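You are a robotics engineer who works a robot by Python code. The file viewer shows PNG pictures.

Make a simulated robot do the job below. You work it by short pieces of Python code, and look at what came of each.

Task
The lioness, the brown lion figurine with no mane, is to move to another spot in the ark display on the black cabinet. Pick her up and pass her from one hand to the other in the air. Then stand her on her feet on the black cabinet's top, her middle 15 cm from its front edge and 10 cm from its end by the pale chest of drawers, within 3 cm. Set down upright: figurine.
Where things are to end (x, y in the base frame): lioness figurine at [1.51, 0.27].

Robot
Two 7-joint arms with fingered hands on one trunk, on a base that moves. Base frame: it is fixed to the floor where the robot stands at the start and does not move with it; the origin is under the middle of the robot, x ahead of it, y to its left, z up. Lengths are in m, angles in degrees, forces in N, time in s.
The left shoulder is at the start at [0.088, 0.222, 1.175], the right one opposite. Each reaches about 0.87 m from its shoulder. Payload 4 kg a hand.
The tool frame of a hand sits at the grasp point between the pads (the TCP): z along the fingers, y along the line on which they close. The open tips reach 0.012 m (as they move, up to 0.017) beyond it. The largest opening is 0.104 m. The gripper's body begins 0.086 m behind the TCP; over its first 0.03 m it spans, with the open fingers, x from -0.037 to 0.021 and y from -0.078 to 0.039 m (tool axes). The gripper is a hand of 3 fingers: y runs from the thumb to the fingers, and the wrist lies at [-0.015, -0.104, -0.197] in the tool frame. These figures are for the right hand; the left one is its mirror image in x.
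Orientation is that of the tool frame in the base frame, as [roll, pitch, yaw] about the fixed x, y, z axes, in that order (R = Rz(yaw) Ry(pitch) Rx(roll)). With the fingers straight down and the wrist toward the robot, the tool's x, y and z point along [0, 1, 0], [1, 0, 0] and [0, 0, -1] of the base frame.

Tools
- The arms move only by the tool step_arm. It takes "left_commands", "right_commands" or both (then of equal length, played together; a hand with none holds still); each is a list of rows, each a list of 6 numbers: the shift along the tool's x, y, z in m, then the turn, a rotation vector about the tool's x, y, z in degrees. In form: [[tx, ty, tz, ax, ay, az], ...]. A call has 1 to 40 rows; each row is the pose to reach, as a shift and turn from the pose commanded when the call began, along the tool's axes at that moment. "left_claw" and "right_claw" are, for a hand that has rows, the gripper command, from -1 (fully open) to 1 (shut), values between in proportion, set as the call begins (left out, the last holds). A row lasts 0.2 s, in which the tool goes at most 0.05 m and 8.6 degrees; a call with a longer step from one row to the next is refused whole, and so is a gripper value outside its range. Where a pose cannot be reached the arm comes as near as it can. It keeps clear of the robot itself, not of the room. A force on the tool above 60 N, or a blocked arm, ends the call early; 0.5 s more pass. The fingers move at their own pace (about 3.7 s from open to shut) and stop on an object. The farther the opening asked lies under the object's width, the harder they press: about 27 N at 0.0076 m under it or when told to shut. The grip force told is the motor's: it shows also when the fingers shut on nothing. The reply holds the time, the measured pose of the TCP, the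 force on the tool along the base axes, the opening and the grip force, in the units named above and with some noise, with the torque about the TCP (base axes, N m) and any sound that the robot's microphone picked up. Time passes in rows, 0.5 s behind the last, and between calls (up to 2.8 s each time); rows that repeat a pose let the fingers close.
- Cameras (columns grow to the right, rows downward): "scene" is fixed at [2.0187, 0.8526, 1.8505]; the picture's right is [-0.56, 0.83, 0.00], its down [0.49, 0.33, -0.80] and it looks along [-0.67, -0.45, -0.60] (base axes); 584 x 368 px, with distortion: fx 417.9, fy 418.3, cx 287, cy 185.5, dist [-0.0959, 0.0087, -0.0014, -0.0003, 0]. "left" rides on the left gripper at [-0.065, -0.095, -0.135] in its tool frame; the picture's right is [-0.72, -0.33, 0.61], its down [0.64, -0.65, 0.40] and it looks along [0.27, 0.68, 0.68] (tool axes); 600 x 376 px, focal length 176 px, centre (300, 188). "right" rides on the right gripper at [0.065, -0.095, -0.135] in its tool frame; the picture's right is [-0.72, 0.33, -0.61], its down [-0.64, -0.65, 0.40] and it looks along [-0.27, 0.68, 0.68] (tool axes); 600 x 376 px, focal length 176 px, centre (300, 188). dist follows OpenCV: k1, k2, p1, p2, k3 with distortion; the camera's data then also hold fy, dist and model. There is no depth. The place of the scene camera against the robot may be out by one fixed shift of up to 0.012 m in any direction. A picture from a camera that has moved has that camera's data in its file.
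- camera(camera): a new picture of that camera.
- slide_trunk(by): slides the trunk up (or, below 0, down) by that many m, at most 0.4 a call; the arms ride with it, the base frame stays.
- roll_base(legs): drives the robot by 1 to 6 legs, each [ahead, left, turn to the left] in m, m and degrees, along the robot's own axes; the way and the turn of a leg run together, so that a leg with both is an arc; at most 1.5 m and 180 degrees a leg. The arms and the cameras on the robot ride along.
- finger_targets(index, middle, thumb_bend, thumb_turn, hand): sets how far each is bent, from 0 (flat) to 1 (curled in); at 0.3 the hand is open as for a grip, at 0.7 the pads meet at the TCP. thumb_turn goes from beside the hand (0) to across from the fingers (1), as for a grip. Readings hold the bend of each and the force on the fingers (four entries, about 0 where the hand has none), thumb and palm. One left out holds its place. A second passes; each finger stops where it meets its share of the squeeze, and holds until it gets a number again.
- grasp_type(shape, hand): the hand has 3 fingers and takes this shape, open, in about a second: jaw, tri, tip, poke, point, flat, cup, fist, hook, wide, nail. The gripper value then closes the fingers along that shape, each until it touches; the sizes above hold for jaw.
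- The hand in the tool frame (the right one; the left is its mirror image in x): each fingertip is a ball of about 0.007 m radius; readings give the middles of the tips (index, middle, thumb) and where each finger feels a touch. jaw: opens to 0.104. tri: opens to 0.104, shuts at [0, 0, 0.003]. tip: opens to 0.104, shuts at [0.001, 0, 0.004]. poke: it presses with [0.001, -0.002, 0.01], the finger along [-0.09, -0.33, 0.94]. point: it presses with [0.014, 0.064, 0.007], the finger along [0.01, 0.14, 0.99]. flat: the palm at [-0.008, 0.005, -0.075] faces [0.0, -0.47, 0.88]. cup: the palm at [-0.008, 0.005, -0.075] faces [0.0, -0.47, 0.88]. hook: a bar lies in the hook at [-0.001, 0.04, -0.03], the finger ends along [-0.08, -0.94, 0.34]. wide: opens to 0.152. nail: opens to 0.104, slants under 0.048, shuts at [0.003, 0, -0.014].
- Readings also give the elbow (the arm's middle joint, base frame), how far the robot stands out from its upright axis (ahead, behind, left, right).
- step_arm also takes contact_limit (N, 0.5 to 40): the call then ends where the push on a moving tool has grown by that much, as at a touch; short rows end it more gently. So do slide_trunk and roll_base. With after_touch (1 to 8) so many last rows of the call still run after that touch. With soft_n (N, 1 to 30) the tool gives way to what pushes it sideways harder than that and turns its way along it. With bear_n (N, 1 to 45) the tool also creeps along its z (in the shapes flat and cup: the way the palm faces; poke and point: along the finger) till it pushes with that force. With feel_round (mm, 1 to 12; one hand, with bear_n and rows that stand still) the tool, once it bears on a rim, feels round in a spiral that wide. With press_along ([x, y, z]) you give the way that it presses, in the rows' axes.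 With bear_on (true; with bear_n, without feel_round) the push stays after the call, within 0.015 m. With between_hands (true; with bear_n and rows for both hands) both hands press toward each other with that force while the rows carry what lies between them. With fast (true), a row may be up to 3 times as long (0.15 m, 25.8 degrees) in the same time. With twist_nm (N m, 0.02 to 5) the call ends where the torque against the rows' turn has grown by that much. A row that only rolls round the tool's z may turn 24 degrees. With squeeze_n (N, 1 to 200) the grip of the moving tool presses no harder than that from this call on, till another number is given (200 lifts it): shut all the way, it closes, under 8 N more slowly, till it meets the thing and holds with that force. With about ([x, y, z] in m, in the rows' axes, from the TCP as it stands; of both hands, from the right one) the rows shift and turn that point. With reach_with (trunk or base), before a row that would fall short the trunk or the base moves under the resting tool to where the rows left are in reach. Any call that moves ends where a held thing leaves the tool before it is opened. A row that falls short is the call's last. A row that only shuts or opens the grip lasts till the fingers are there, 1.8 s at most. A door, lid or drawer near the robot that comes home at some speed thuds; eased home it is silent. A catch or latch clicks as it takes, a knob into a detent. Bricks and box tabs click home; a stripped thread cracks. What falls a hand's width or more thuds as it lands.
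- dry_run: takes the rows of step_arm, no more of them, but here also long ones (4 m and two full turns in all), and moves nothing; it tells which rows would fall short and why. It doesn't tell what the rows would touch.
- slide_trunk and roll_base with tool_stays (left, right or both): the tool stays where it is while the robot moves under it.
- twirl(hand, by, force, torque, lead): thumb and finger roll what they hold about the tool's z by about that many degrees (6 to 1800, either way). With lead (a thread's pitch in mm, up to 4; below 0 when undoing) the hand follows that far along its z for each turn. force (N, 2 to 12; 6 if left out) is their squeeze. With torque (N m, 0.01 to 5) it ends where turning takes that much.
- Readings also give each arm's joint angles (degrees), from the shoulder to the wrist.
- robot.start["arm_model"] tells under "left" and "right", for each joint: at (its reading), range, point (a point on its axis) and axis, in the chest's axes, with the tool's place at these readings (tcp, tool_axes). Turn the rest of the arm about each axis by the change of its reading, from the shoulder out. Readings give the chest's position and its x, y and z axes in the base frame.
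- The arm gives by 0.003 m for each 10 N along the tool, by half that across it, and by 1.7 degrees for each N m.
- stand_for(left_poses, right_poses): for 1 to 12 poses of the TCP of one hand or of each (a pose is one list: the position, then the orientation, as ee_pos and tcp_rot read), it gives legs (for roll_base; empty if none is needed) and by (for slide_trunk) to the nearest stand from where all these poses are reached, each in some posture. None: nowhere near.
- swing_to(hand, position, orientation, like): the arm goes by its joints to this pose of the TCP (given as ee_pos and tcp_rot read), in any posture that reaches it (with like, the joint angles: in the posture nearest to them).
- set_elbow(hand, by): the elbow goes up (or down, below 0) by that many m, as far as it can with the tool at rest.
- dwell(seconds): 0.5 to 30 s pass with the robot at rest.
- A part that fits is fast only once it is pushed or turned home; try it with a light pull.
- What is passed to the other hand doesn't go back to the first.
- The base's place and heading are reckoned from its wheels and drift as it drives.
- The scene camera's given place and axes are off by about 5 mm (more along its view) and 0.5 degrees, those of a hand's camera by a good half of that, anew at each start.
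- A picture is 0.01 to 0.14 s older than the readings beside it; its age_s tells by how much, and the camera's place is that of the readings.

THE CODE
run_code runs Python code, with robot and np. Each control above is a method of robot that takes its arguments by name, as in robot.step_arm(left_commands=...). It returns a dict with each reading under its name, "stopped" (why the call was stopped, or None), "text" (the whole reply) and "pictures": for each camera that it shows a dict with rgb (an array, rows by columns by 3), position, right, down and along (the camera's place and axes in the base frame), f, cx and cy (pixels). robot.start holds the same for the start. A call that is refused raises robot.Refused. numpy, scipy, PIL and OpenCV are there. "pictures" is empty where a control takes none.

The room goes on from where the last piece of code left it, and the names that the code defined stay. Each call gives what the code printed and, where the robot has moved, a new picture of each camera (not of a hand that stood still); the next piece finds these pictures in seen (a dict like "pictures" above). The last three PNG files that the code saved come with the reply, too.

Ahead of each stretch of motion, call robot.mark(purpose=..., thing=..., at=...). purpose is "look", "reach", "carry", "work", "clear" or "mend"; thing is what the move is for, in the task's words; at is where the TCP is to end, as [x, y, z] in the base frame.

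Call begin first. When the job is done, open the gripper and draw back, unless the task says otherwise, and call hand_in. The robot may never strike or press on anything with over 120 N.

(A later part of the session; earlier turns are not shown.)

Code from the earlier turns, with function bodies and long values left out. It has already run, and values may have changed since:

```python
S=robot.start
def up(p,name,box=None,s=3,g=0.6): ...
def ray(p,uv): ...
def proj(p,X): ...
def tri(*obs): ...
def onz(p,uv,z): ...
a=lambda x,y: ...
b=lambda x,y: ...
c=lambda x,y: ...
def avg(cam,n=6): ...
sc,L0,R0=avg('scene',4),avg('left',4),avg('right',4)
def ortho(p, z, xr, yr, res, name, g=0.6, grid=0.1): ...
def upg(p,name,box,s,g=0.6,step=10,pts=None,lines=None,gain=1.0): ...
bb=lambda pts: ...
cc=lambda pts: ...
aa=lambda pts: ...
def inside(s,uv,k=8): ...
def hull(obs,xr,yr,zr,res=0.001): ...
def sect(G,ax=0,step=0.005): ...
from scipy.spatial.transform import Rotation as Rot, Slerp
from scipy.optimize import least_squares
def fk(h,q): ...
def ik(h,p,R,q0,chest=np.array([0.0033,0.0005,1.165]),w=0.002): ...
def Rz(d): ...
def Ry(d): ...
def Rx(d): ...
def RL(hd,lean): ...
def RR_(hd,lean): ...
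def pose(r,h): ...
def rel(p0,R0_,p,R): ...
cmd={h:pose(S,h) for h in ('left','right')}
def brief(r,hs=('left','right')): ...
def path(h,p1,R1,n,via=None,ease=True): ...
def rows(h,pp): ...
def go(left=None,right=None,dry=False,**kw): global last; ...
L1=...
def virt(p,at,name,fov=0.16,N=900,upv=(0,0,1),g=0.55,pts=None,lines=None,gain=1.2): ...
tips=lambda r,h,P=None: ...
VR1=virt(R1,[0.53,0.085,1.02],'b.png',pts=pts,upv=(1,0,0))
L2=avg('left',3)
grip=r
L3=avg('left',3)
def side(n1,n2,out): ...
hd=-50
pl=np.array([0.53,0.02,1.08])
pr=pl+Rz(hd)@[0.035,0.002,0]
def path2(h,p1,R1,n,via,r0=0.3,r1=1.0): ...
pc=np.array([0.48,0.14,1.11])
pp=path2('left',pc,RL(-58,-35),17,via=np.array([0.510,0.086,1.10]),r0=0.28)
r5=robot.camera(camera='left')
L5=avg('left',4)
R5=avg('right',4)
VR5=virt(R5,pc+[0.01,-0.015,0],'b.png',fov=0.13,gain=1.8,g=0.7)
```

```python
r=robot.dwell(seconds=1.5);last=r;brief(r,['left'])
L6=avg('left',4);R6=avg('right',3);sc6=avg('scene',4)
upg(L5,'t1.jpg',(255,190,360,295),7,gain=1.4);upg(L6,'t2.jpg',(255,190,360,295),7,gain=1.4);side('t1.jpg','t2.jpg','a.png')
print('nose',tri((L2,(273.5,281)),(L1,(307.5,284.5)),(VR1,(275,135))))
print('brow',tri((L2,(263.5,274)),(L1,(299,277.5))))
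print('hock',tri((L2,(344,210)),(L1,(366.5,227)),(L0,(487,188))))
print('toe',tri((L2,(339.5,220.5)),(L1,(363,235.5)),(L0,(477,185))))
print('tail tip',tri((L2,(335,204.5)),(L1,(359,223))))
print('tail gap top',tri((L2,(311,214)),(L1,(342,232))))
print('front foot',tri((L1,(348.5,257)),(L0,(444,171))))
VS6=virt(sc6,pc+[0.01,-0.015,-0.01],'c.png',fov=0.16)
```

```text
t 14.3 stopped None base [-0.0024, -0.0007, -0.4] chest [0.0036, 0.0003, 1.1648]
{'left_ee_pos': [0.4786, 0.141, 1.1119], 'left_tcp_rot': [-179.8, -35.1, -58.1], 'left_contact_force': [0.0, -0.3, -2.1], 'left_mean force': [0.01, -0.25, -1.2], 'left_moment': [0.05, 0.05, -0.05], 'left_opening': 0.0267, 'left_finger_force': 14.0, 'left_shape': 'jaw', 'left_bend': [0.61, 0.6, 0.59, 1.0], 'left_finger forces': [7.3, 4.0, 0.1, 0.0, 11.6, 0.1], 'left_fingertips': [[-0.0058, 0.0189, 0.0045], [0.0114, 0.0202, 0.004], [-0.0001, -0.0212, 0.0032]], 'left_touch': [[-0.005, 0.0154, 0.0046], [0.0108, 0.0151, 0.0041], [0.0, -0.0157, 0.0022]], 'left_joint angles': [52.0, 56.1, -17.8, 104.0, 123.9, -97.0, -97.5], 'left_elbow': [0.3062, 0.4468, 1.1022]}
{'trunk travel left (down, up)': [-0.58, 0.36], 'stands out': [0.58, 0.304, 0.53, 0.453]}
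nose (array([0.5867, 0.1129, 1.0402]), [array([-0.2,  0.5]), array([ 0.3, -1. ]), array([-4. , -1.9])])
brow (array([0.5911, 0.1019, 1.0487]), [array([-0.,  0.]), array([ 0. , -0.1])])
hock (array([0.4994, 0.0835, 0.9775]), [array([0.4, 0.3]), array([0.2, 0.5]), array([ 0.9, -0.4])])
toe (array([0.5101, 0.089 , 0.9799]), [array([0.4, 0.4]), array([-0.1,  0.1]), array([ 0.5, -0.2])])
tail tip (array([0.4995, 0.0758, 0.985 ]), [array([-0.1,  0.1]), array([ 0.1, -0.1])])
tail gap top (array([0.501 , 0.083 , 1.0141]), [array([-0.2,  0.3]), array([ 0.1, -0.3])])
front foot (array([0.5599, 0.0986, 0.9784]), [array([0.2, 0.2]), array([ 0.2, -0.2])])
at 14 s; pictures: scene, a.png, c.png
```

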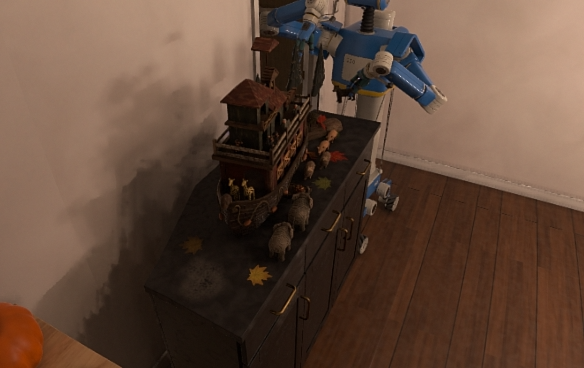

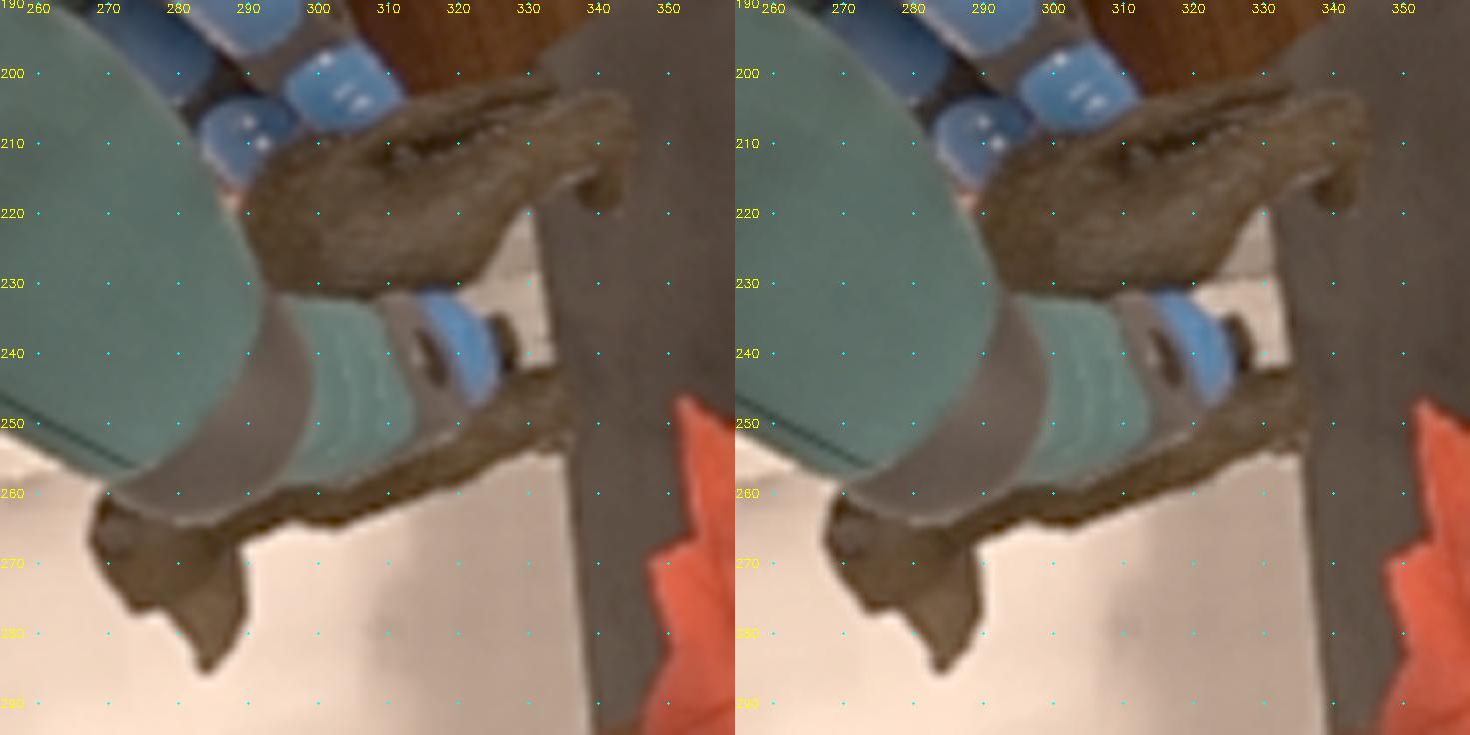

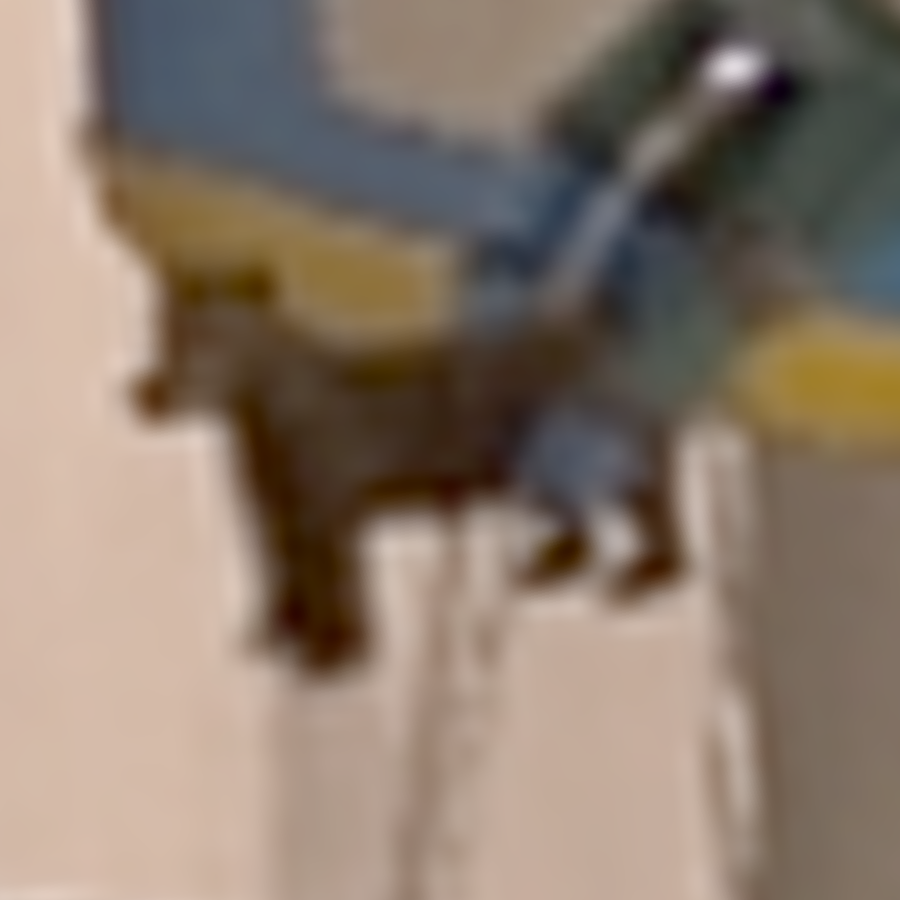

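```python
# lioness frame: origin at the planned hip point as she stood, x along her body (9 deg), z up
O0=np.array([0.518,0.0833,1.0145]);B0=Rz(9)
LM={k:B0.T@(np.array(v)-O0) for k,v in dict(nose=[0.5867,0.1129,1.0402],brow=[0.583,0.104,1.05],hock=[0.4994,0.0835,0.9775],toe=[0.5101,0.089,0.9799],tail=[0.4995,0.0758,0.985],gap=[0.501,0.083,1.0141],ff=[0.5599,0.0986,0.9784],ear=[0.5672,0.0982,1.0486]).items()}
def fit(obs,p0,R0_):
    def f(x):
        R=R0_@Rot.from_rotvec(x[3:]).as_matrix();e=[]
        for p,k,uv,w in obs:
            X=p0+x[:3]+R@LM[k];o,d=ray(p,uv);v=X-o;e+=list(w*1000*(v-d*(v@d)))
        return np.array(e)
    s=least_squares(f,np.zeros(6));print('res mm',np.linalg.norm(s.fun.reshape(-1,3),axis=1).round(1),'shift',(R0_.T@s.x[:3]).round(4),'rot',np.degrees(s.x[3:]).round(1))
    return p0+s.x[:3],R0_@Rot.from_rotvec(s.x[3:]).as_matrix()
obs=[(L6,'nose',(284,285.5),1),(L6,'brow',(274,276.5),.5),(L6,'hock',(342.5,205.5),1),(L6,'toe',(340.5,217.5),1),(L6,'tail',(332.5,201),1),(L6,'gap',(309,211.5),.7),(L6,'ff',(334,249),1),(VR5,'ear',(728,372),.7)]
pl6,Rl6=pose(last,'left')
pO,RO=fit(obs,pl6,Rz(-58))
inL=(Rl6.T@(pO-pl6),Rl6.T@RO)
pts=[pO+RO@v for v in LM.values()]+[pO+RO@[x,0,0] for x in (0,0.034)]
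virt(R6,pc+[0.01,-0.015,0],'t1.jpg',pts=pts,N=700);virt(sc6,pc+[0.01,-0.015,-0.01],'t2.jpg',pts=pts,N=700);side('t1.jpg','t2.jpg','a.png')
robot.mark(purpose='carry',thing='lioness figurine',at=[1.72,0.36,1.11])
r=robot.roll_base(legs=[[-0.15,0.06,0],[0.08,0.68,0],[0.90,0.24,0]]);last=r;brief(r)
```

```text
res mm [0.7 1.3 0.8 0.7 0.5 1.4 0.2 1. ] shift [ 0.0004  0.0007 -0.0009] rot [1.4 9.  5.6]
t 23.8 stopped None base [0.8246, 0.9975, -0.5] chest [0.8328, 0.994, 1.1636]
{'left_ee_pos': [1.3093, 1.1298, 1.1094], 'left_tcp_rot': [-179.8, -35.1, -58.6], 'left_contact_force': [-0.4, -0.1, -0.9], 'left_moment': [0.01, 0.02, -0.01], 'left_opening': 0.0274, 'left_finger_force': 13.6, 'left_shape': 'jaw', 'left_bend': [0.62, 0.6, 0.59, 1.0], 'left_finger forces': [7.9, 4.2, 0.1, 0.0, 12.3, 0.0], 'left_fingertips': [[-0.0056, 0.0181, 0.0034], [0.0114, 0.0202, 0.004], [-0.0001, -0.0212, 0.0032]], 'left_touch': [[-0.0036, 0.0137, 0.0044], [0.0115, 0.0152, 0.0038], [0.0001, -0.0153, 0.0022]], 'left_joint angles': [51.8, 56.2, -17.7, 104.0, 123.9, -97.1, -97.6], 'left_elbow': [1.1398, 1.4392, 1.1007]}
{'right_ee_pos': [1.3326, 0.9073, 1.2302], 'right_tcp_rot': [180.0, 0.0, 89.3], 'right_contact_force': [-0.4, 0.8, 0.6], 'right_moment': [-0.03, 0.02, 0.01], 'right_opening': 0.1037, 'right_finger_force': 0.1, 'right_shape': 'jaw', 'right_bend': [0.3, 0.3, 0.3, 0.97], 'right_finger forces': [0.1, 0.0, 0.0, 0.0, 0.1, 0.0], 'right_fingertips': [[0.0059, 0.0579, 0.0035], [-0.0111, 0.059, 0.0042], [-0.0004, -0.0589, 0.0026]], 'right_joint angles': [96.9, 56.7, -47.1, 111.6, -99.1, 105.7, -107.8], 'right_elbow': [1.1739, 0.6107, 1.2904]}
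{'trunk travel left (down, up)': [-0.58, 0.36], 'stands out': [0.581, 0.342, 0.53, 0.453]}
at 24 s; pictures: scene, right, left, a.png
```

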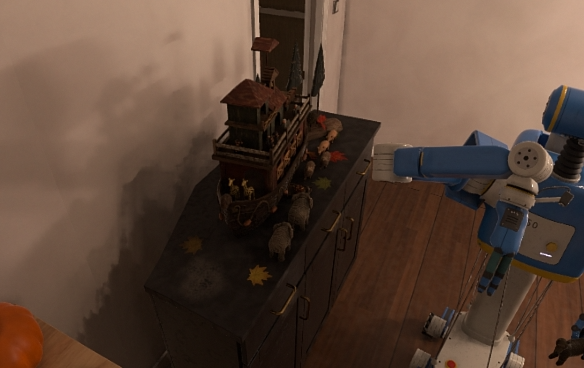

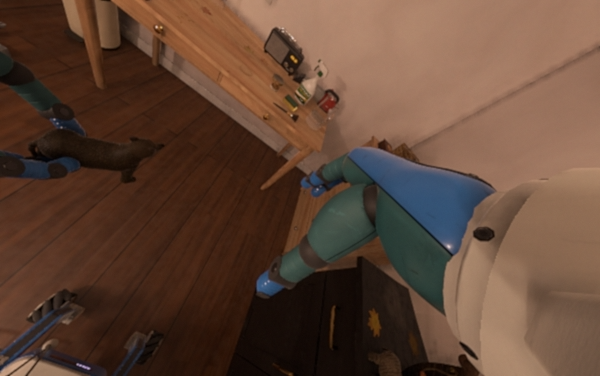

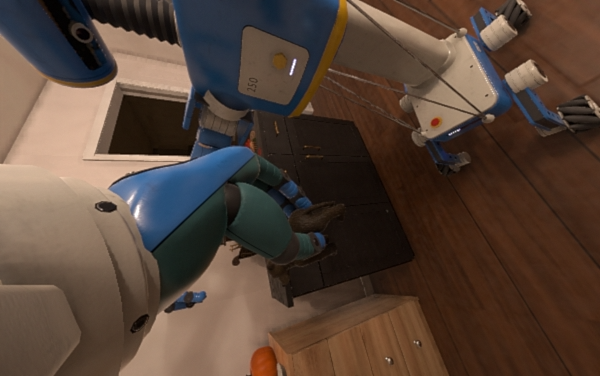

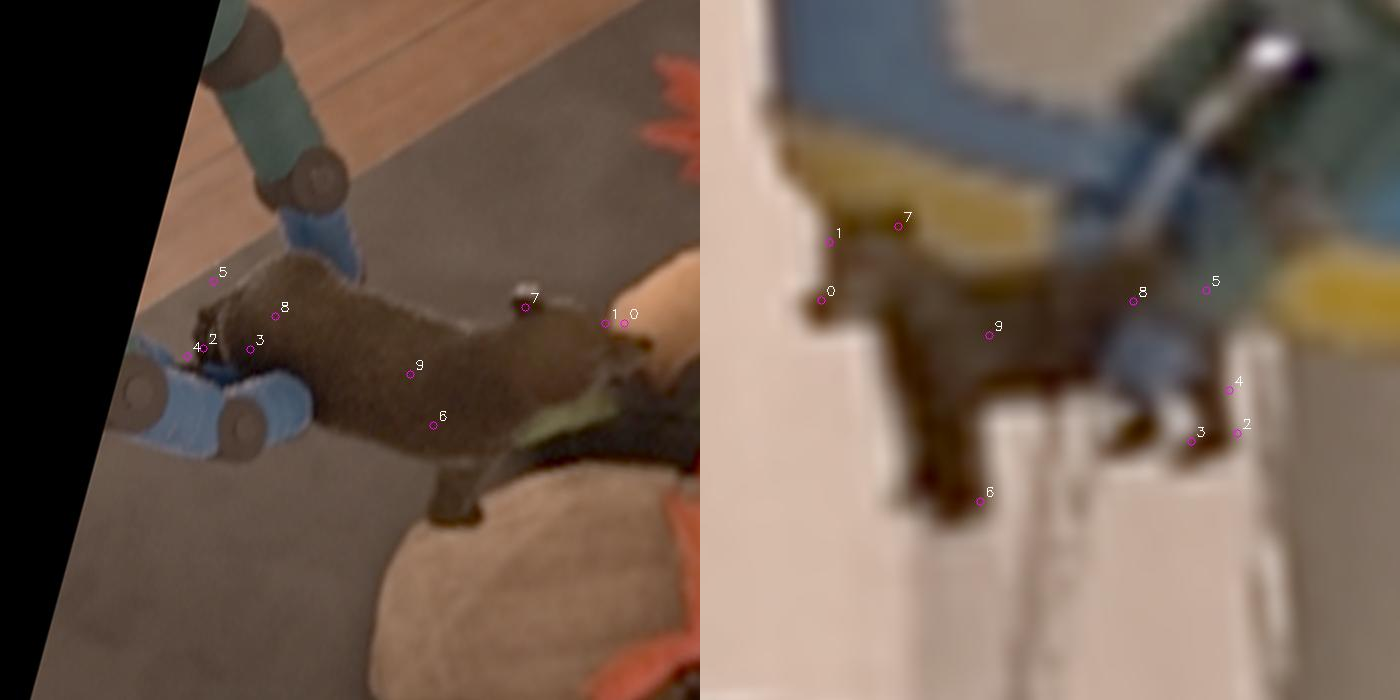

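```python
L7=avg('left',3);R7=avg('right',4);sc7=avg('scene',3);st7=last
print('legs',onz(R7,(263,188),0),onz(R7,(101,87),0))
print('table corner',tri((R7,(322,150)),(L0,(245,127))))
print('cab corner',tri((R7,(361,256)),a(443,1355)), onz(R7,(361,256),0.945))
print('leaf',onz(R7,(374,322),0.946),onz(sc7,(258.5,274.5),0.946))
print('chest',onz(L7,(418,297),0),onz(L7,(290,351),0.95))
print('right tips in scene',proj(sc7,np.array(tips(last,'right'))).round(1))
pl,Rl=pose(last,'left');pO,RO=pl+Rl@inL[0],Rl@inL[1]
pts=[pO+RO@v for v in LM.values()]+[pO+RO@[x,0,0] for x in (0,0.034)]
VR7=virt(R7,pO+RO@[0.025,0,0],'a.png',pts=pts+tips(last,'left'),fov=0.14,gain=1.8,g=0.7)
upg(L6,'t1.jpg',(255,190,360,295),7,gain=1.4);upg(L7,'t2.jpg',(255,190,360,295),7,gain=1.4,pts=pts);side('t1.jpg','t2.jpg','b.png')
upg(sc7,'c.png',(460,250,584,368),8,pts=pts+tips(last,'right'))
```

```text
legs [2.2702 0.7632 0.    ] [2.0705 2.0532 0.    ]
table corner (array([2.259 , 0.7084, 0.7261]), [array([-3.4,  1.4]), array([-1.2, -2.4])])
cab corner (array([1.6009, 0.4377, 0.9433]), [array([2.2, 1.7]), array([1.4, 3.8])]) [1.5991 0.4533 0.945 ]
leaf [1.4171 0.362  0.946 ] [1.4051 0.3419 0.946 ]
chest [1.8368 0.3143 0.    ] [1.7759 0.4114 0.95  ]
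right tips in scene [[498.9 296.4]
 [489.8 293.2]
 [508.7 257.2]]
at 24 s; pictures: a.png, b.png, c.png
```

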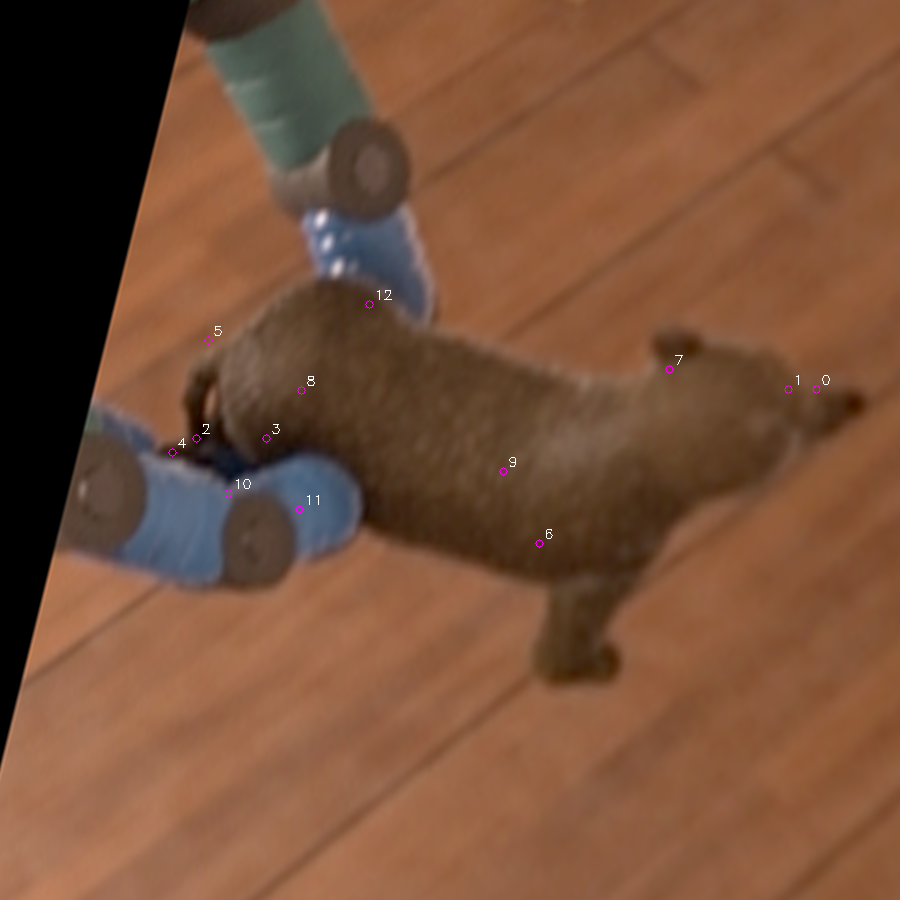

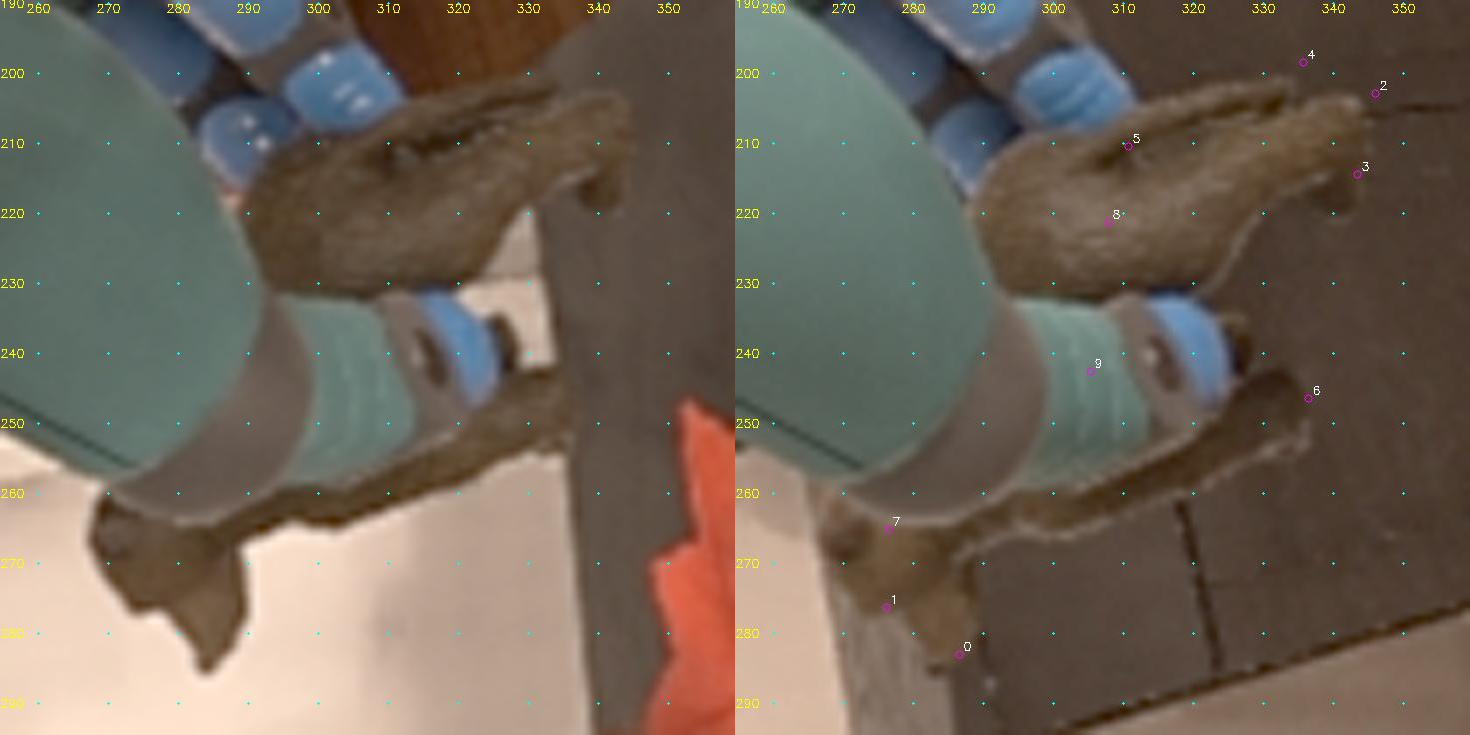

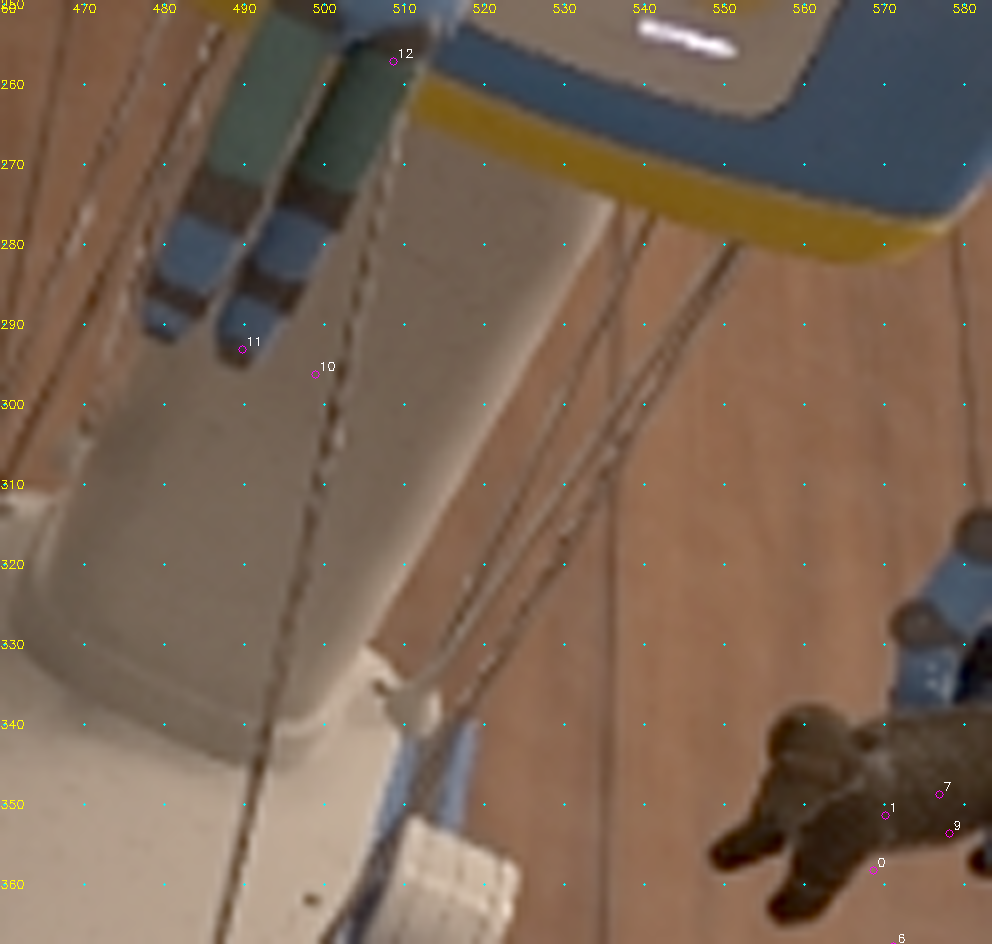

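```python
robot.mark(purpose='carry',thing='lioness figurine',at=[1.72,0.37,1.11])
r=robot.roll_base(legs=[[0.700,0.494,-89.5]]);last=r;brief(r)
```

```text
t 28.5 stopped None base [1.6016, 0.8654, -88.4] chest [1.6039, 0.8643, 1.1655]
{'left_ee_pos': [1.7583, 0.3946, 1.1109], 'left_tcp_rot': [-179.9, -35.2, -146.3], 'left_contact_force': [-0.6, -0.9, -1.0], 'left_moment': [0.0, -0.03, 0.02], 'left_opening': 0.0274, 'left_finger_force': 13.8, 'left_shape': 'jaw', 'left_bend': [0.62, 0.6, 0.59, 1.0], 'left_finger forces': [7.5, 4.0, 0.0, 0.0, 11.9, 0.0], 'left_fingertips': [[-0.0061, 0.0182, 0.0032], [0.0114, 0.0202, 0.004], [-0.0001, -0.0212, 0.0032]], 'left_touch': [[-0.0048, 0.0139, 0.0039], [0.0112, 0.0152, 0.0055], [-0.0002, -0.0155, 0.003]], 'left_joint angles': [51.9, 56.2, -17.7, 104.1, 123.9, -97.0, -97.5], 'left_elbow': [2.0605, 0.5741, 1.0985]}
{'right_ee_pos': [1.5371, 0.3624, 1.2319], 'right_tcp_rot': [180.0, 0.1, 1.9], 'right_contact_force': [0.1, 0.3, -1.2], 'right_moment': [-0.01, -0.01, 0.0], 'right_opening': 0.1037, 'right_finger_force': 0.0, 'right_shape': 'jaw', 'right_bend': [0.3, 0.3, 0.3, 0.97], 'right_finger forces': [0.1, 0.1, 0.0, 0.0, 0.1, 0.0], 'right_fingertips': [[0.0059, 0.0579, 0.0035], [-0.0111, 0.059, 0.0042], [-0.0004, -0.0589, 0.0026]], 'right_joint angles': [96.8, 56.7, -47.0, 111.7, -99.1, 105.7, -107.8], 'right_elbow': [1.2285, 0.5077, 1.2907]}
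{'trunk travel left (down, up)': [-0.58, 0.36], 'stands out': [0.579, 0.334, 0.53, 0.453], 'cut short': 'leg 1'}
at 29 s; pictures: scene, right, left
```

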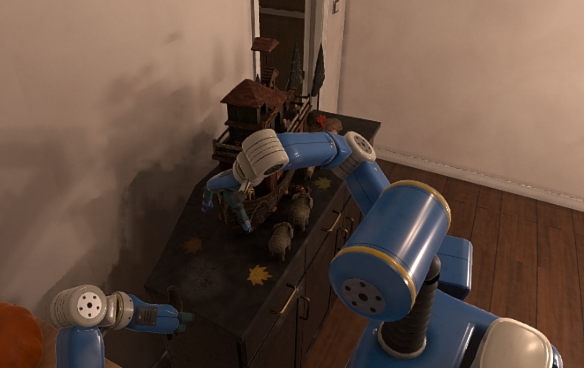

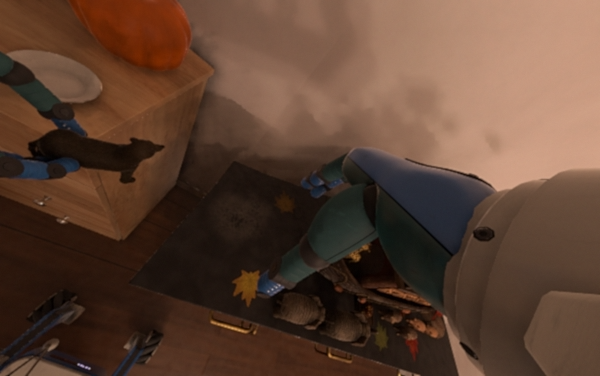

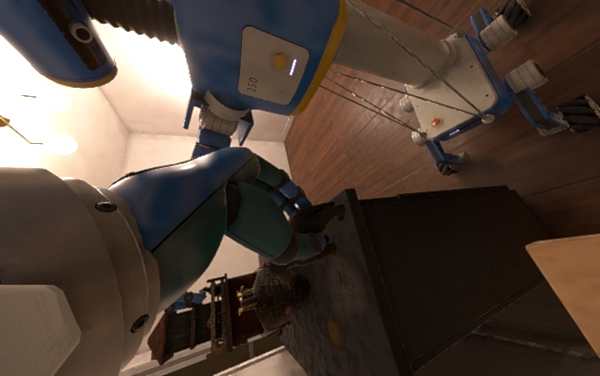

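```python
print([l for l in last['text'].split('\n') if not l.startswith(('left_','right_'))])
L8=avg('left',4);R8=avg('right',4);sc8=avg('scene',3);st8=last
ortho(R8,0.945,(1.15,1.8),(-0.05,0.6),0.0006,'a.png',grid=0.05,g=0.5)
ortho(L8,0.945,(1.15,1.8),(-0.05,0.6),0.0006,'b.png',grid=0.05,g=0.5)
ortho(sc,0.945,(1.15,1.8),(-0.05,0.6),0.0006,'c.png',grid=0.05,g=0.5)
print(tri((R8,(130.5,283)),(L8,(353.5,188))),tri((R8,(235,161)),(L8,(411,378))))
for h,p,st in (('left',L0,S),('left',L3,grip),('left',L8,st8),('right',R0,S),('right',R8,st8)):
    P,R=pose(st,h);print(h,(R.T@(p['position']-P)).round(4),(R.T@p['right']).round(4),(R.T@p['along']).round(4))
```

```text
['time: 28.5', 'trunk travel left (down, up): [-0.58, 0.36]', 'robot x, y, heading: [1.6016, 0.8654, -88.4]', 'stands out: [0.579, 0.334, 0.53, 0.453]', 'chest position: [1.6039, 0.8643, 1.1655]', 'chest axes: [[0.0303, -0.9995, -0.0019], [0.9995, 0.0303, -0.0003], [0.0004, -0.0019, 1.0]]', 'cut short: leg 1']
(array([1.6226, 0.4564, 0.9236]), [array([-1.7,  1.3]), array([0.1, 1.1])]) (array([1.6566, 0.1268, 0.9274]), [array([-2.1,  2.9]), array([-0.5,  8.6])])
left [-0.064  -0.0967 -0.134 ] [-0.7185 -0.326   0.6145] [0.2697 0.6837 0.678 ]
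left [-0.0652 -0.0942 -0.1352] [-0.7206 -0.3249  0.6126] [0.2681 0.6842 0.6783]
left [-0.0633 -0.0942 -0.1346] [-0.72   -0.3292  0.6109] [0.2658 0.6823 0.6811]
right [ 0.0647 -0.0968 -0.1345] [-0.7202  0.3248 -0.613 ] [-0.2681  0.6846  0.6778]
right [ 0.0647 -0.0944 -0.1361] [-0.721   0.3241 -0.6124] [-0.2697  0.683   0.6788]
at 29 s; pictures: a.png, b.png, c.png
```

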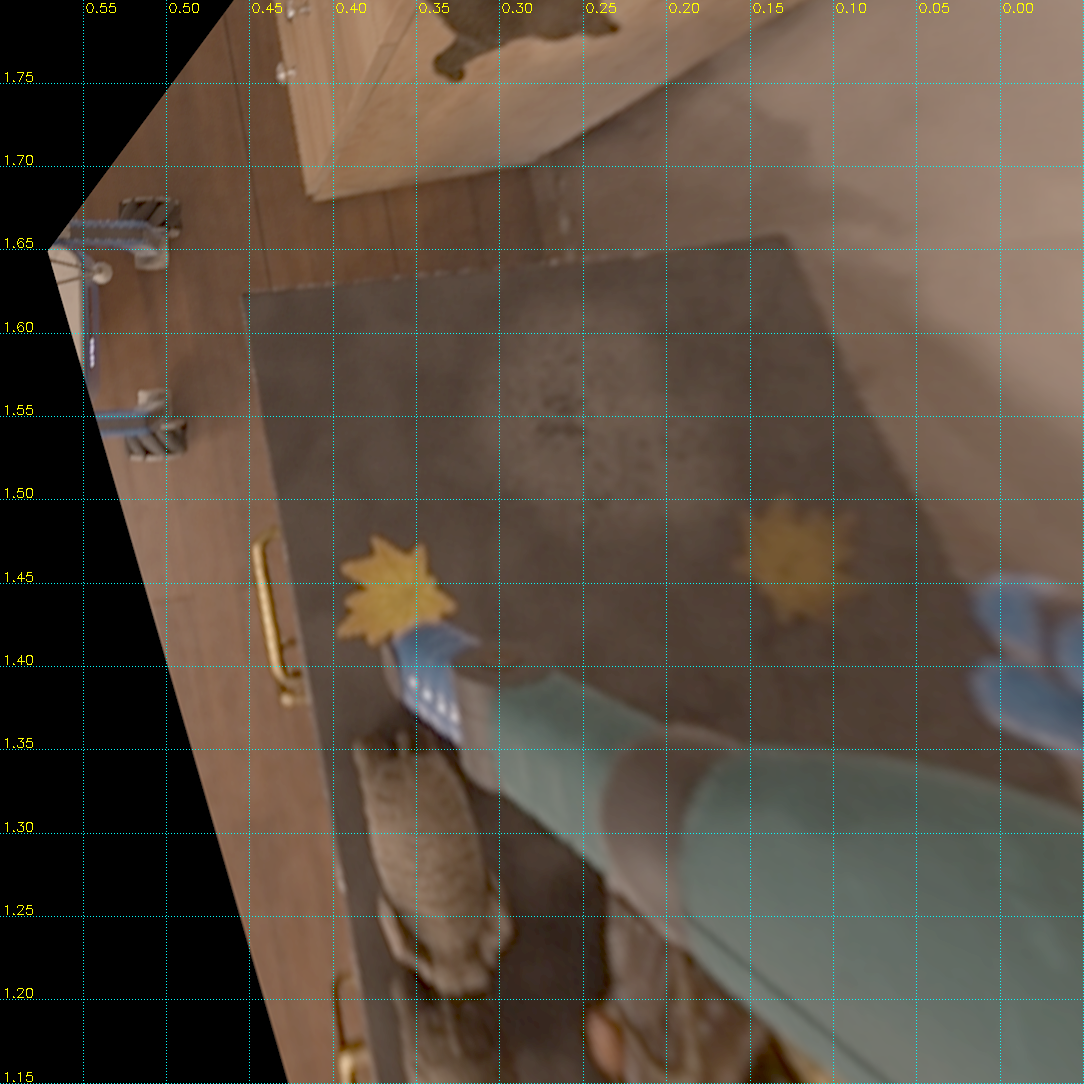

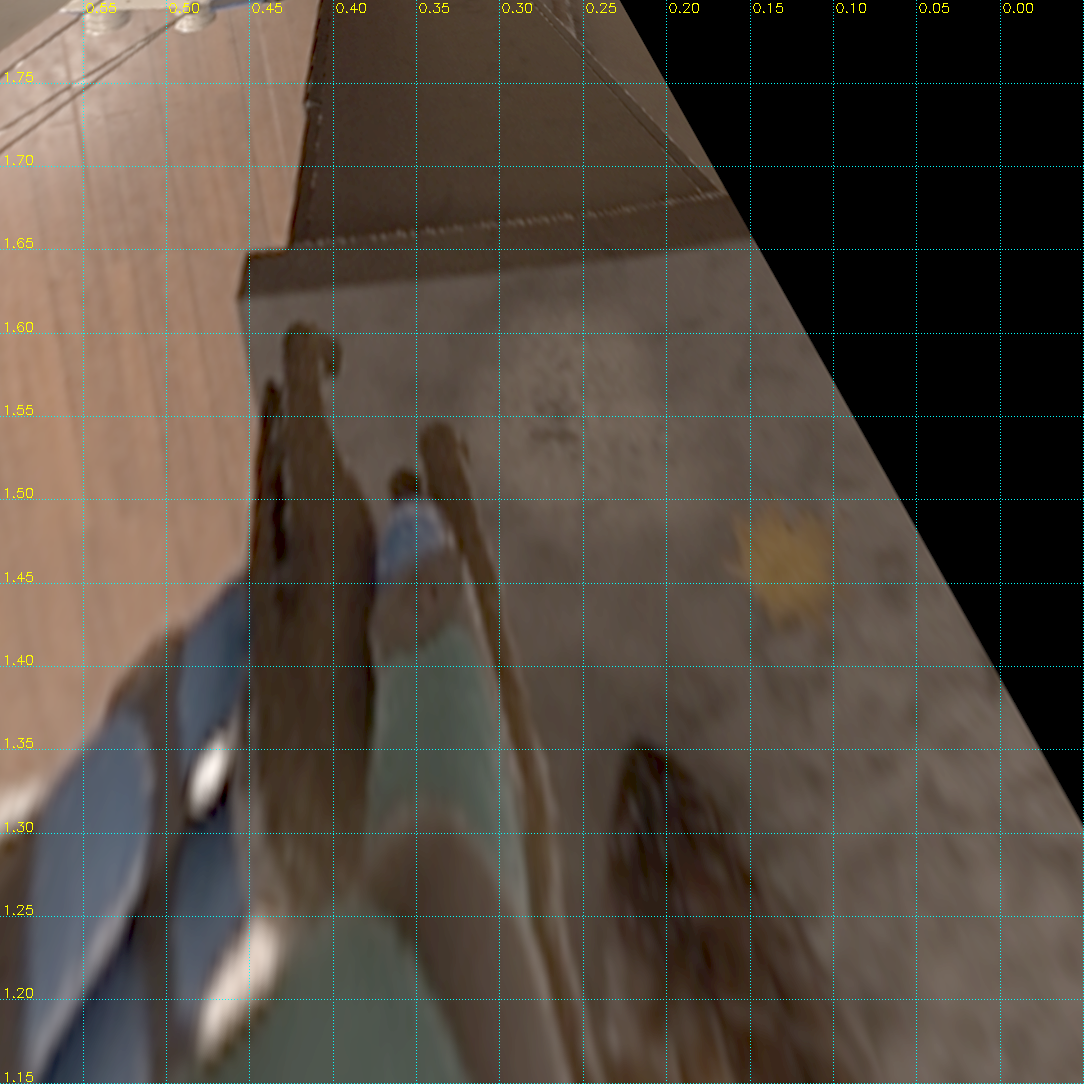

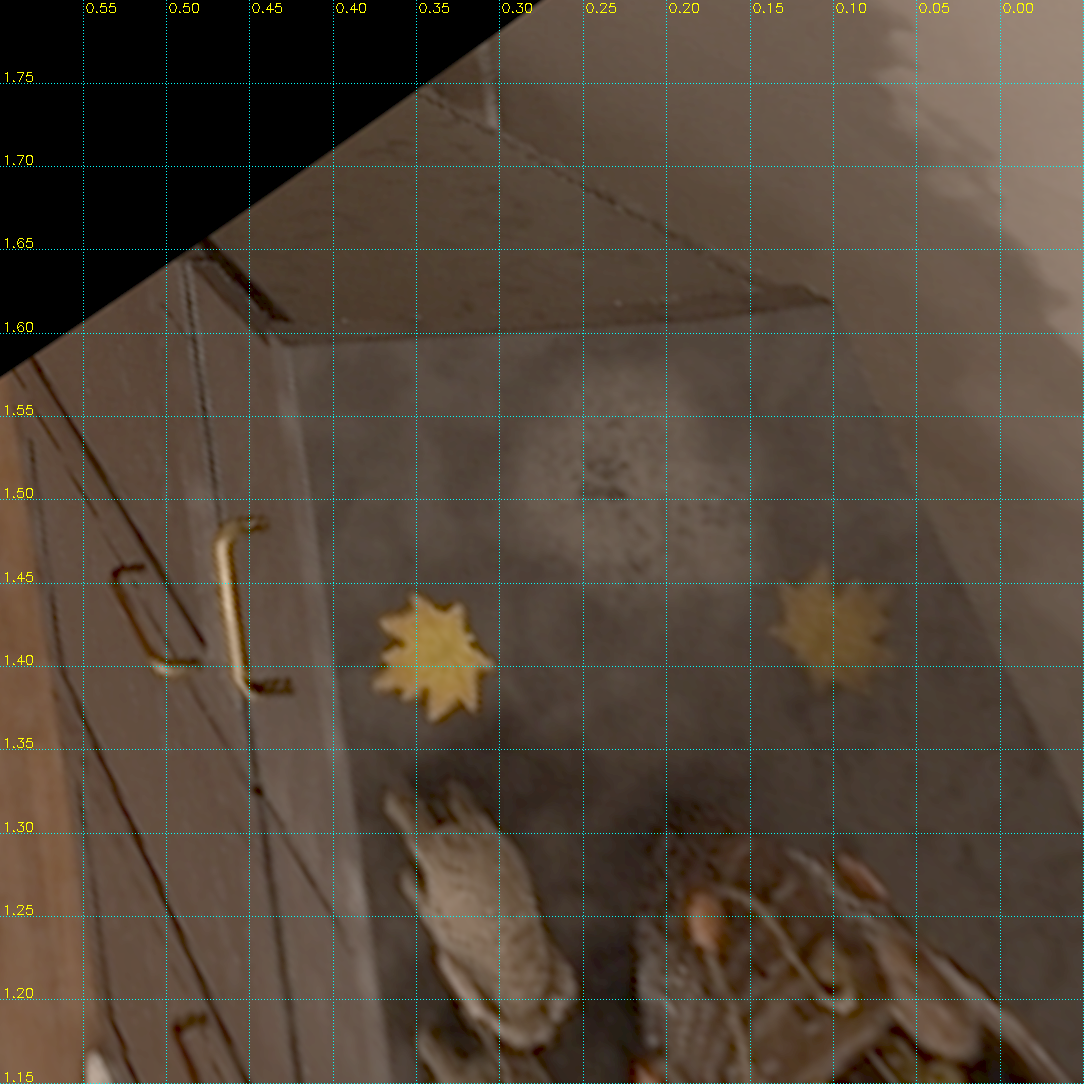

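```python
CT={}
for h,prs in (('left',((L0,S),(L3,grip))),('right',((R0,S),(R8,st8)))):
    M=np.mean([pose(st,h)[1].T@np.c_[p['right'],p['down'],p['along']] for p,st in prs],0)
    CT[h]=(np.array([-0.065 if h=='left' else 0.065,-0.095,-0.135]),Rot.from_matrix(M).as_matrix())
def toolof(h,p):
    R=Rot.from_matrix(np.c_[p['right'],p['down'],p['along']]).as_matrix()@CT[h][1].T
    return np.array(p['position'])-R@CT[h][0],R
for h,p in (('left',L8),('right',R8)):
    print(h,np.round(rel(*pose(st8,h),*toolof(h,p)),4)); cmd[h]=toolof(h,p)
obsL=lambda p:[(p,k,uv,w) for _,k,uv,w in obs[:7]]
pl,Rl=toolof('left',L7)
pO,RO=fit(obsL(L7)+[(VR7,'ear',(680,350),.7),(VR7,'nose',(855,405),.4)],pl,Rz(-58.5))
inL=(Rl.T@(pO-pl),Rl.T@RO);print(inL)
HD=-145
OH=np.array([1.570,0.312,1.06]);RH=Rz(HD)
RLh=RH@inL[1].T;pLh=OH-RLh@inL[0]
RRh=RR_(HD,10);pRh=OH+RH@[0.034,0,0.004]
preR=pRh-0.07*RRh[:,2]
ppl=path('left',pLh,RLh,12,via=np.array([1.66,0.36,1.065]));ppr=path('right',preR,RRh,12)
t=go(left=ppl+[ppl[-1]],right=ppr+[(pRh,RRh)],dry=True)
if 'every row is in reach' in t:
    robot.mark(purpose='reach',thing='lioness figurine, passed from the left hand to the right',at=pRh.tolist())
    r=go(left=ppl,right=ppr,right_claw=0.05)
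    L9=avg('left',4);R9=avg('right',4);sc9=avg('scene',3)
    pl,Rl=toolof('left',L9);pO,RO=pl+Rl@inL[0],Rl@inL[1]
    pts=[pO+RO@v for v in LM.values()]+[pO+RO@[x,0,0] for x in (0,0.034)]+tips(r,'right',(pRh,RRh))+tips(r,'left',(pl,Rl))
    VR9=virt(R9,pO+RO@[0.025,0,0],'a.png',pts=pts,fov=0.16,gain=1.8,g=0.6)
    VL9=virt(L9,pO+RO@[0.025,0,0.02],'b.png',pts=pts,fov=0.2,gain=1.5,g=0.6)
    VS9=virt(sc9,pO+RO@[0.025,0,0.02]-[0.035,0.028,0],'c.png',fov=0.4,gain=1.5,g=0.6)
```

```text
left [ 0.0012  0.0005  0.0009  0.19   -0.1216  0.1379]
right [-0.0004  0.0004 -0.001   0.0398  0.0038  0.0655]
res mm [0.4 1.  0.7 0.6 0.5 1.1 0.3 1.5 1.8] shift [0.001  0.0004 0.    ] rot [1.6 8.6 6. ]
(array([ 0.00079699, -0.00035755,  0.00052058]), array([[ 0.71998842, -0.06425714,  0.69100485],
       [-0.10582822, -0.99422486,  0.01781325],
       [ 0.68586957, -0.08595315, -0.7226306 ]]))
every row is in reach
left fingertips at the last pose, as now bent (base frame): [[1.565, 0.329, 1.054], [1.552, 0.324, 1.065], [1.58, 0.293, 1.057]]
right fingertips at the last pose, as now bent (base frame): [[1.581, 0.249, 1.062], [1.568, 0.239, 1.058], [1.509, 0.341, 1.062]]
left err [ 0.0015 -0.0008  0.0008 -0.1499 -0.1057 -0.1476]
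right err [ 0.0006  0.0015  0.002   0.     -0.     -0.    ]
t 31.4 stopped stopped in row 12 (left hand): the held thing left the tool; the commanded pose is now the measured one base [1.6016, 0.8656, -88.3] chest [1.6014, 0.8637, 1.164]
{'left_ee_pos': [1.5696, 0.3113, 1.0603], 'left_tcp_rot': [178.3, -43.6, -149.9], 'left_contact_force': [0.4, -0.1, -0.7], 'left_moment': [-0.01, 0.01, 0.0], 'left_opening': 0.0122, 'left_finger_force': 0.0, 'left_shape': 'jaw', 'left_bend': [0.7, 0.67, 0.66, 1.0], 'left_finger forces': [0.0, 0.0, 0.0, 0.0, 0.0, 0.0], 'left_fingertips': [[-0.0068, 0.0101, 0.0031], [0.0107, 0.0116, 0.0036], [-0.0012, -0.0078, 0.0016]], 'left_joint angles': [62.4, 30.3, -32.3, 84.7, 109.0, -85.5, -107.9], 'left_elbow': [1.9285, 0.4968, 1.0729]}
{'right_ee_pos': [1.5338, 0.2848, 1.1311], 'right_tcp_rot': [-180.0, -10.0, 35.0], 'right_contact_force': [-0.5, 0.4, -0.3], 'right_moment': [-0.03, 0.0, 0.0], 'right_opening': 0.0488, 'right_finger_force': 0.1, 'right_shape': 'jaw', 'right_bend': [0.51, 0.51, 0.5, 1.0], 'right_finger forces': [0.1, 0.1, 0.0, 0.0, 0.1, 0.0], 'right_fingertips': [[0.0061, 0.0312, 0.0038], [-0.01, 0.0314, 0.0037], [0.0002, -0.032, 0.0033]], 'right_joint angles': [76.5, 60.0, -45.6, 101.8, -91.2, 74.5, -151.3], 'right_elbow': [1.1897, 0.5168, 1.2049]}
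{"left joints allow a turn about the tool's z of": [90.0, -190.0], "right joints allow a turn about the tool's z of": [160.0, -10.0], 'trunk travel left (down, up)': [-0.58, 0.36], 'stands out': [0.653, 0.334, 0.392, 0.501], 'stopped in row 12 (left hand)': 'the held thing left the tool; the commanded pose is now the measured one'}
at 32 s; pictures: scene, right, left, a.png, b.png, c.png
```

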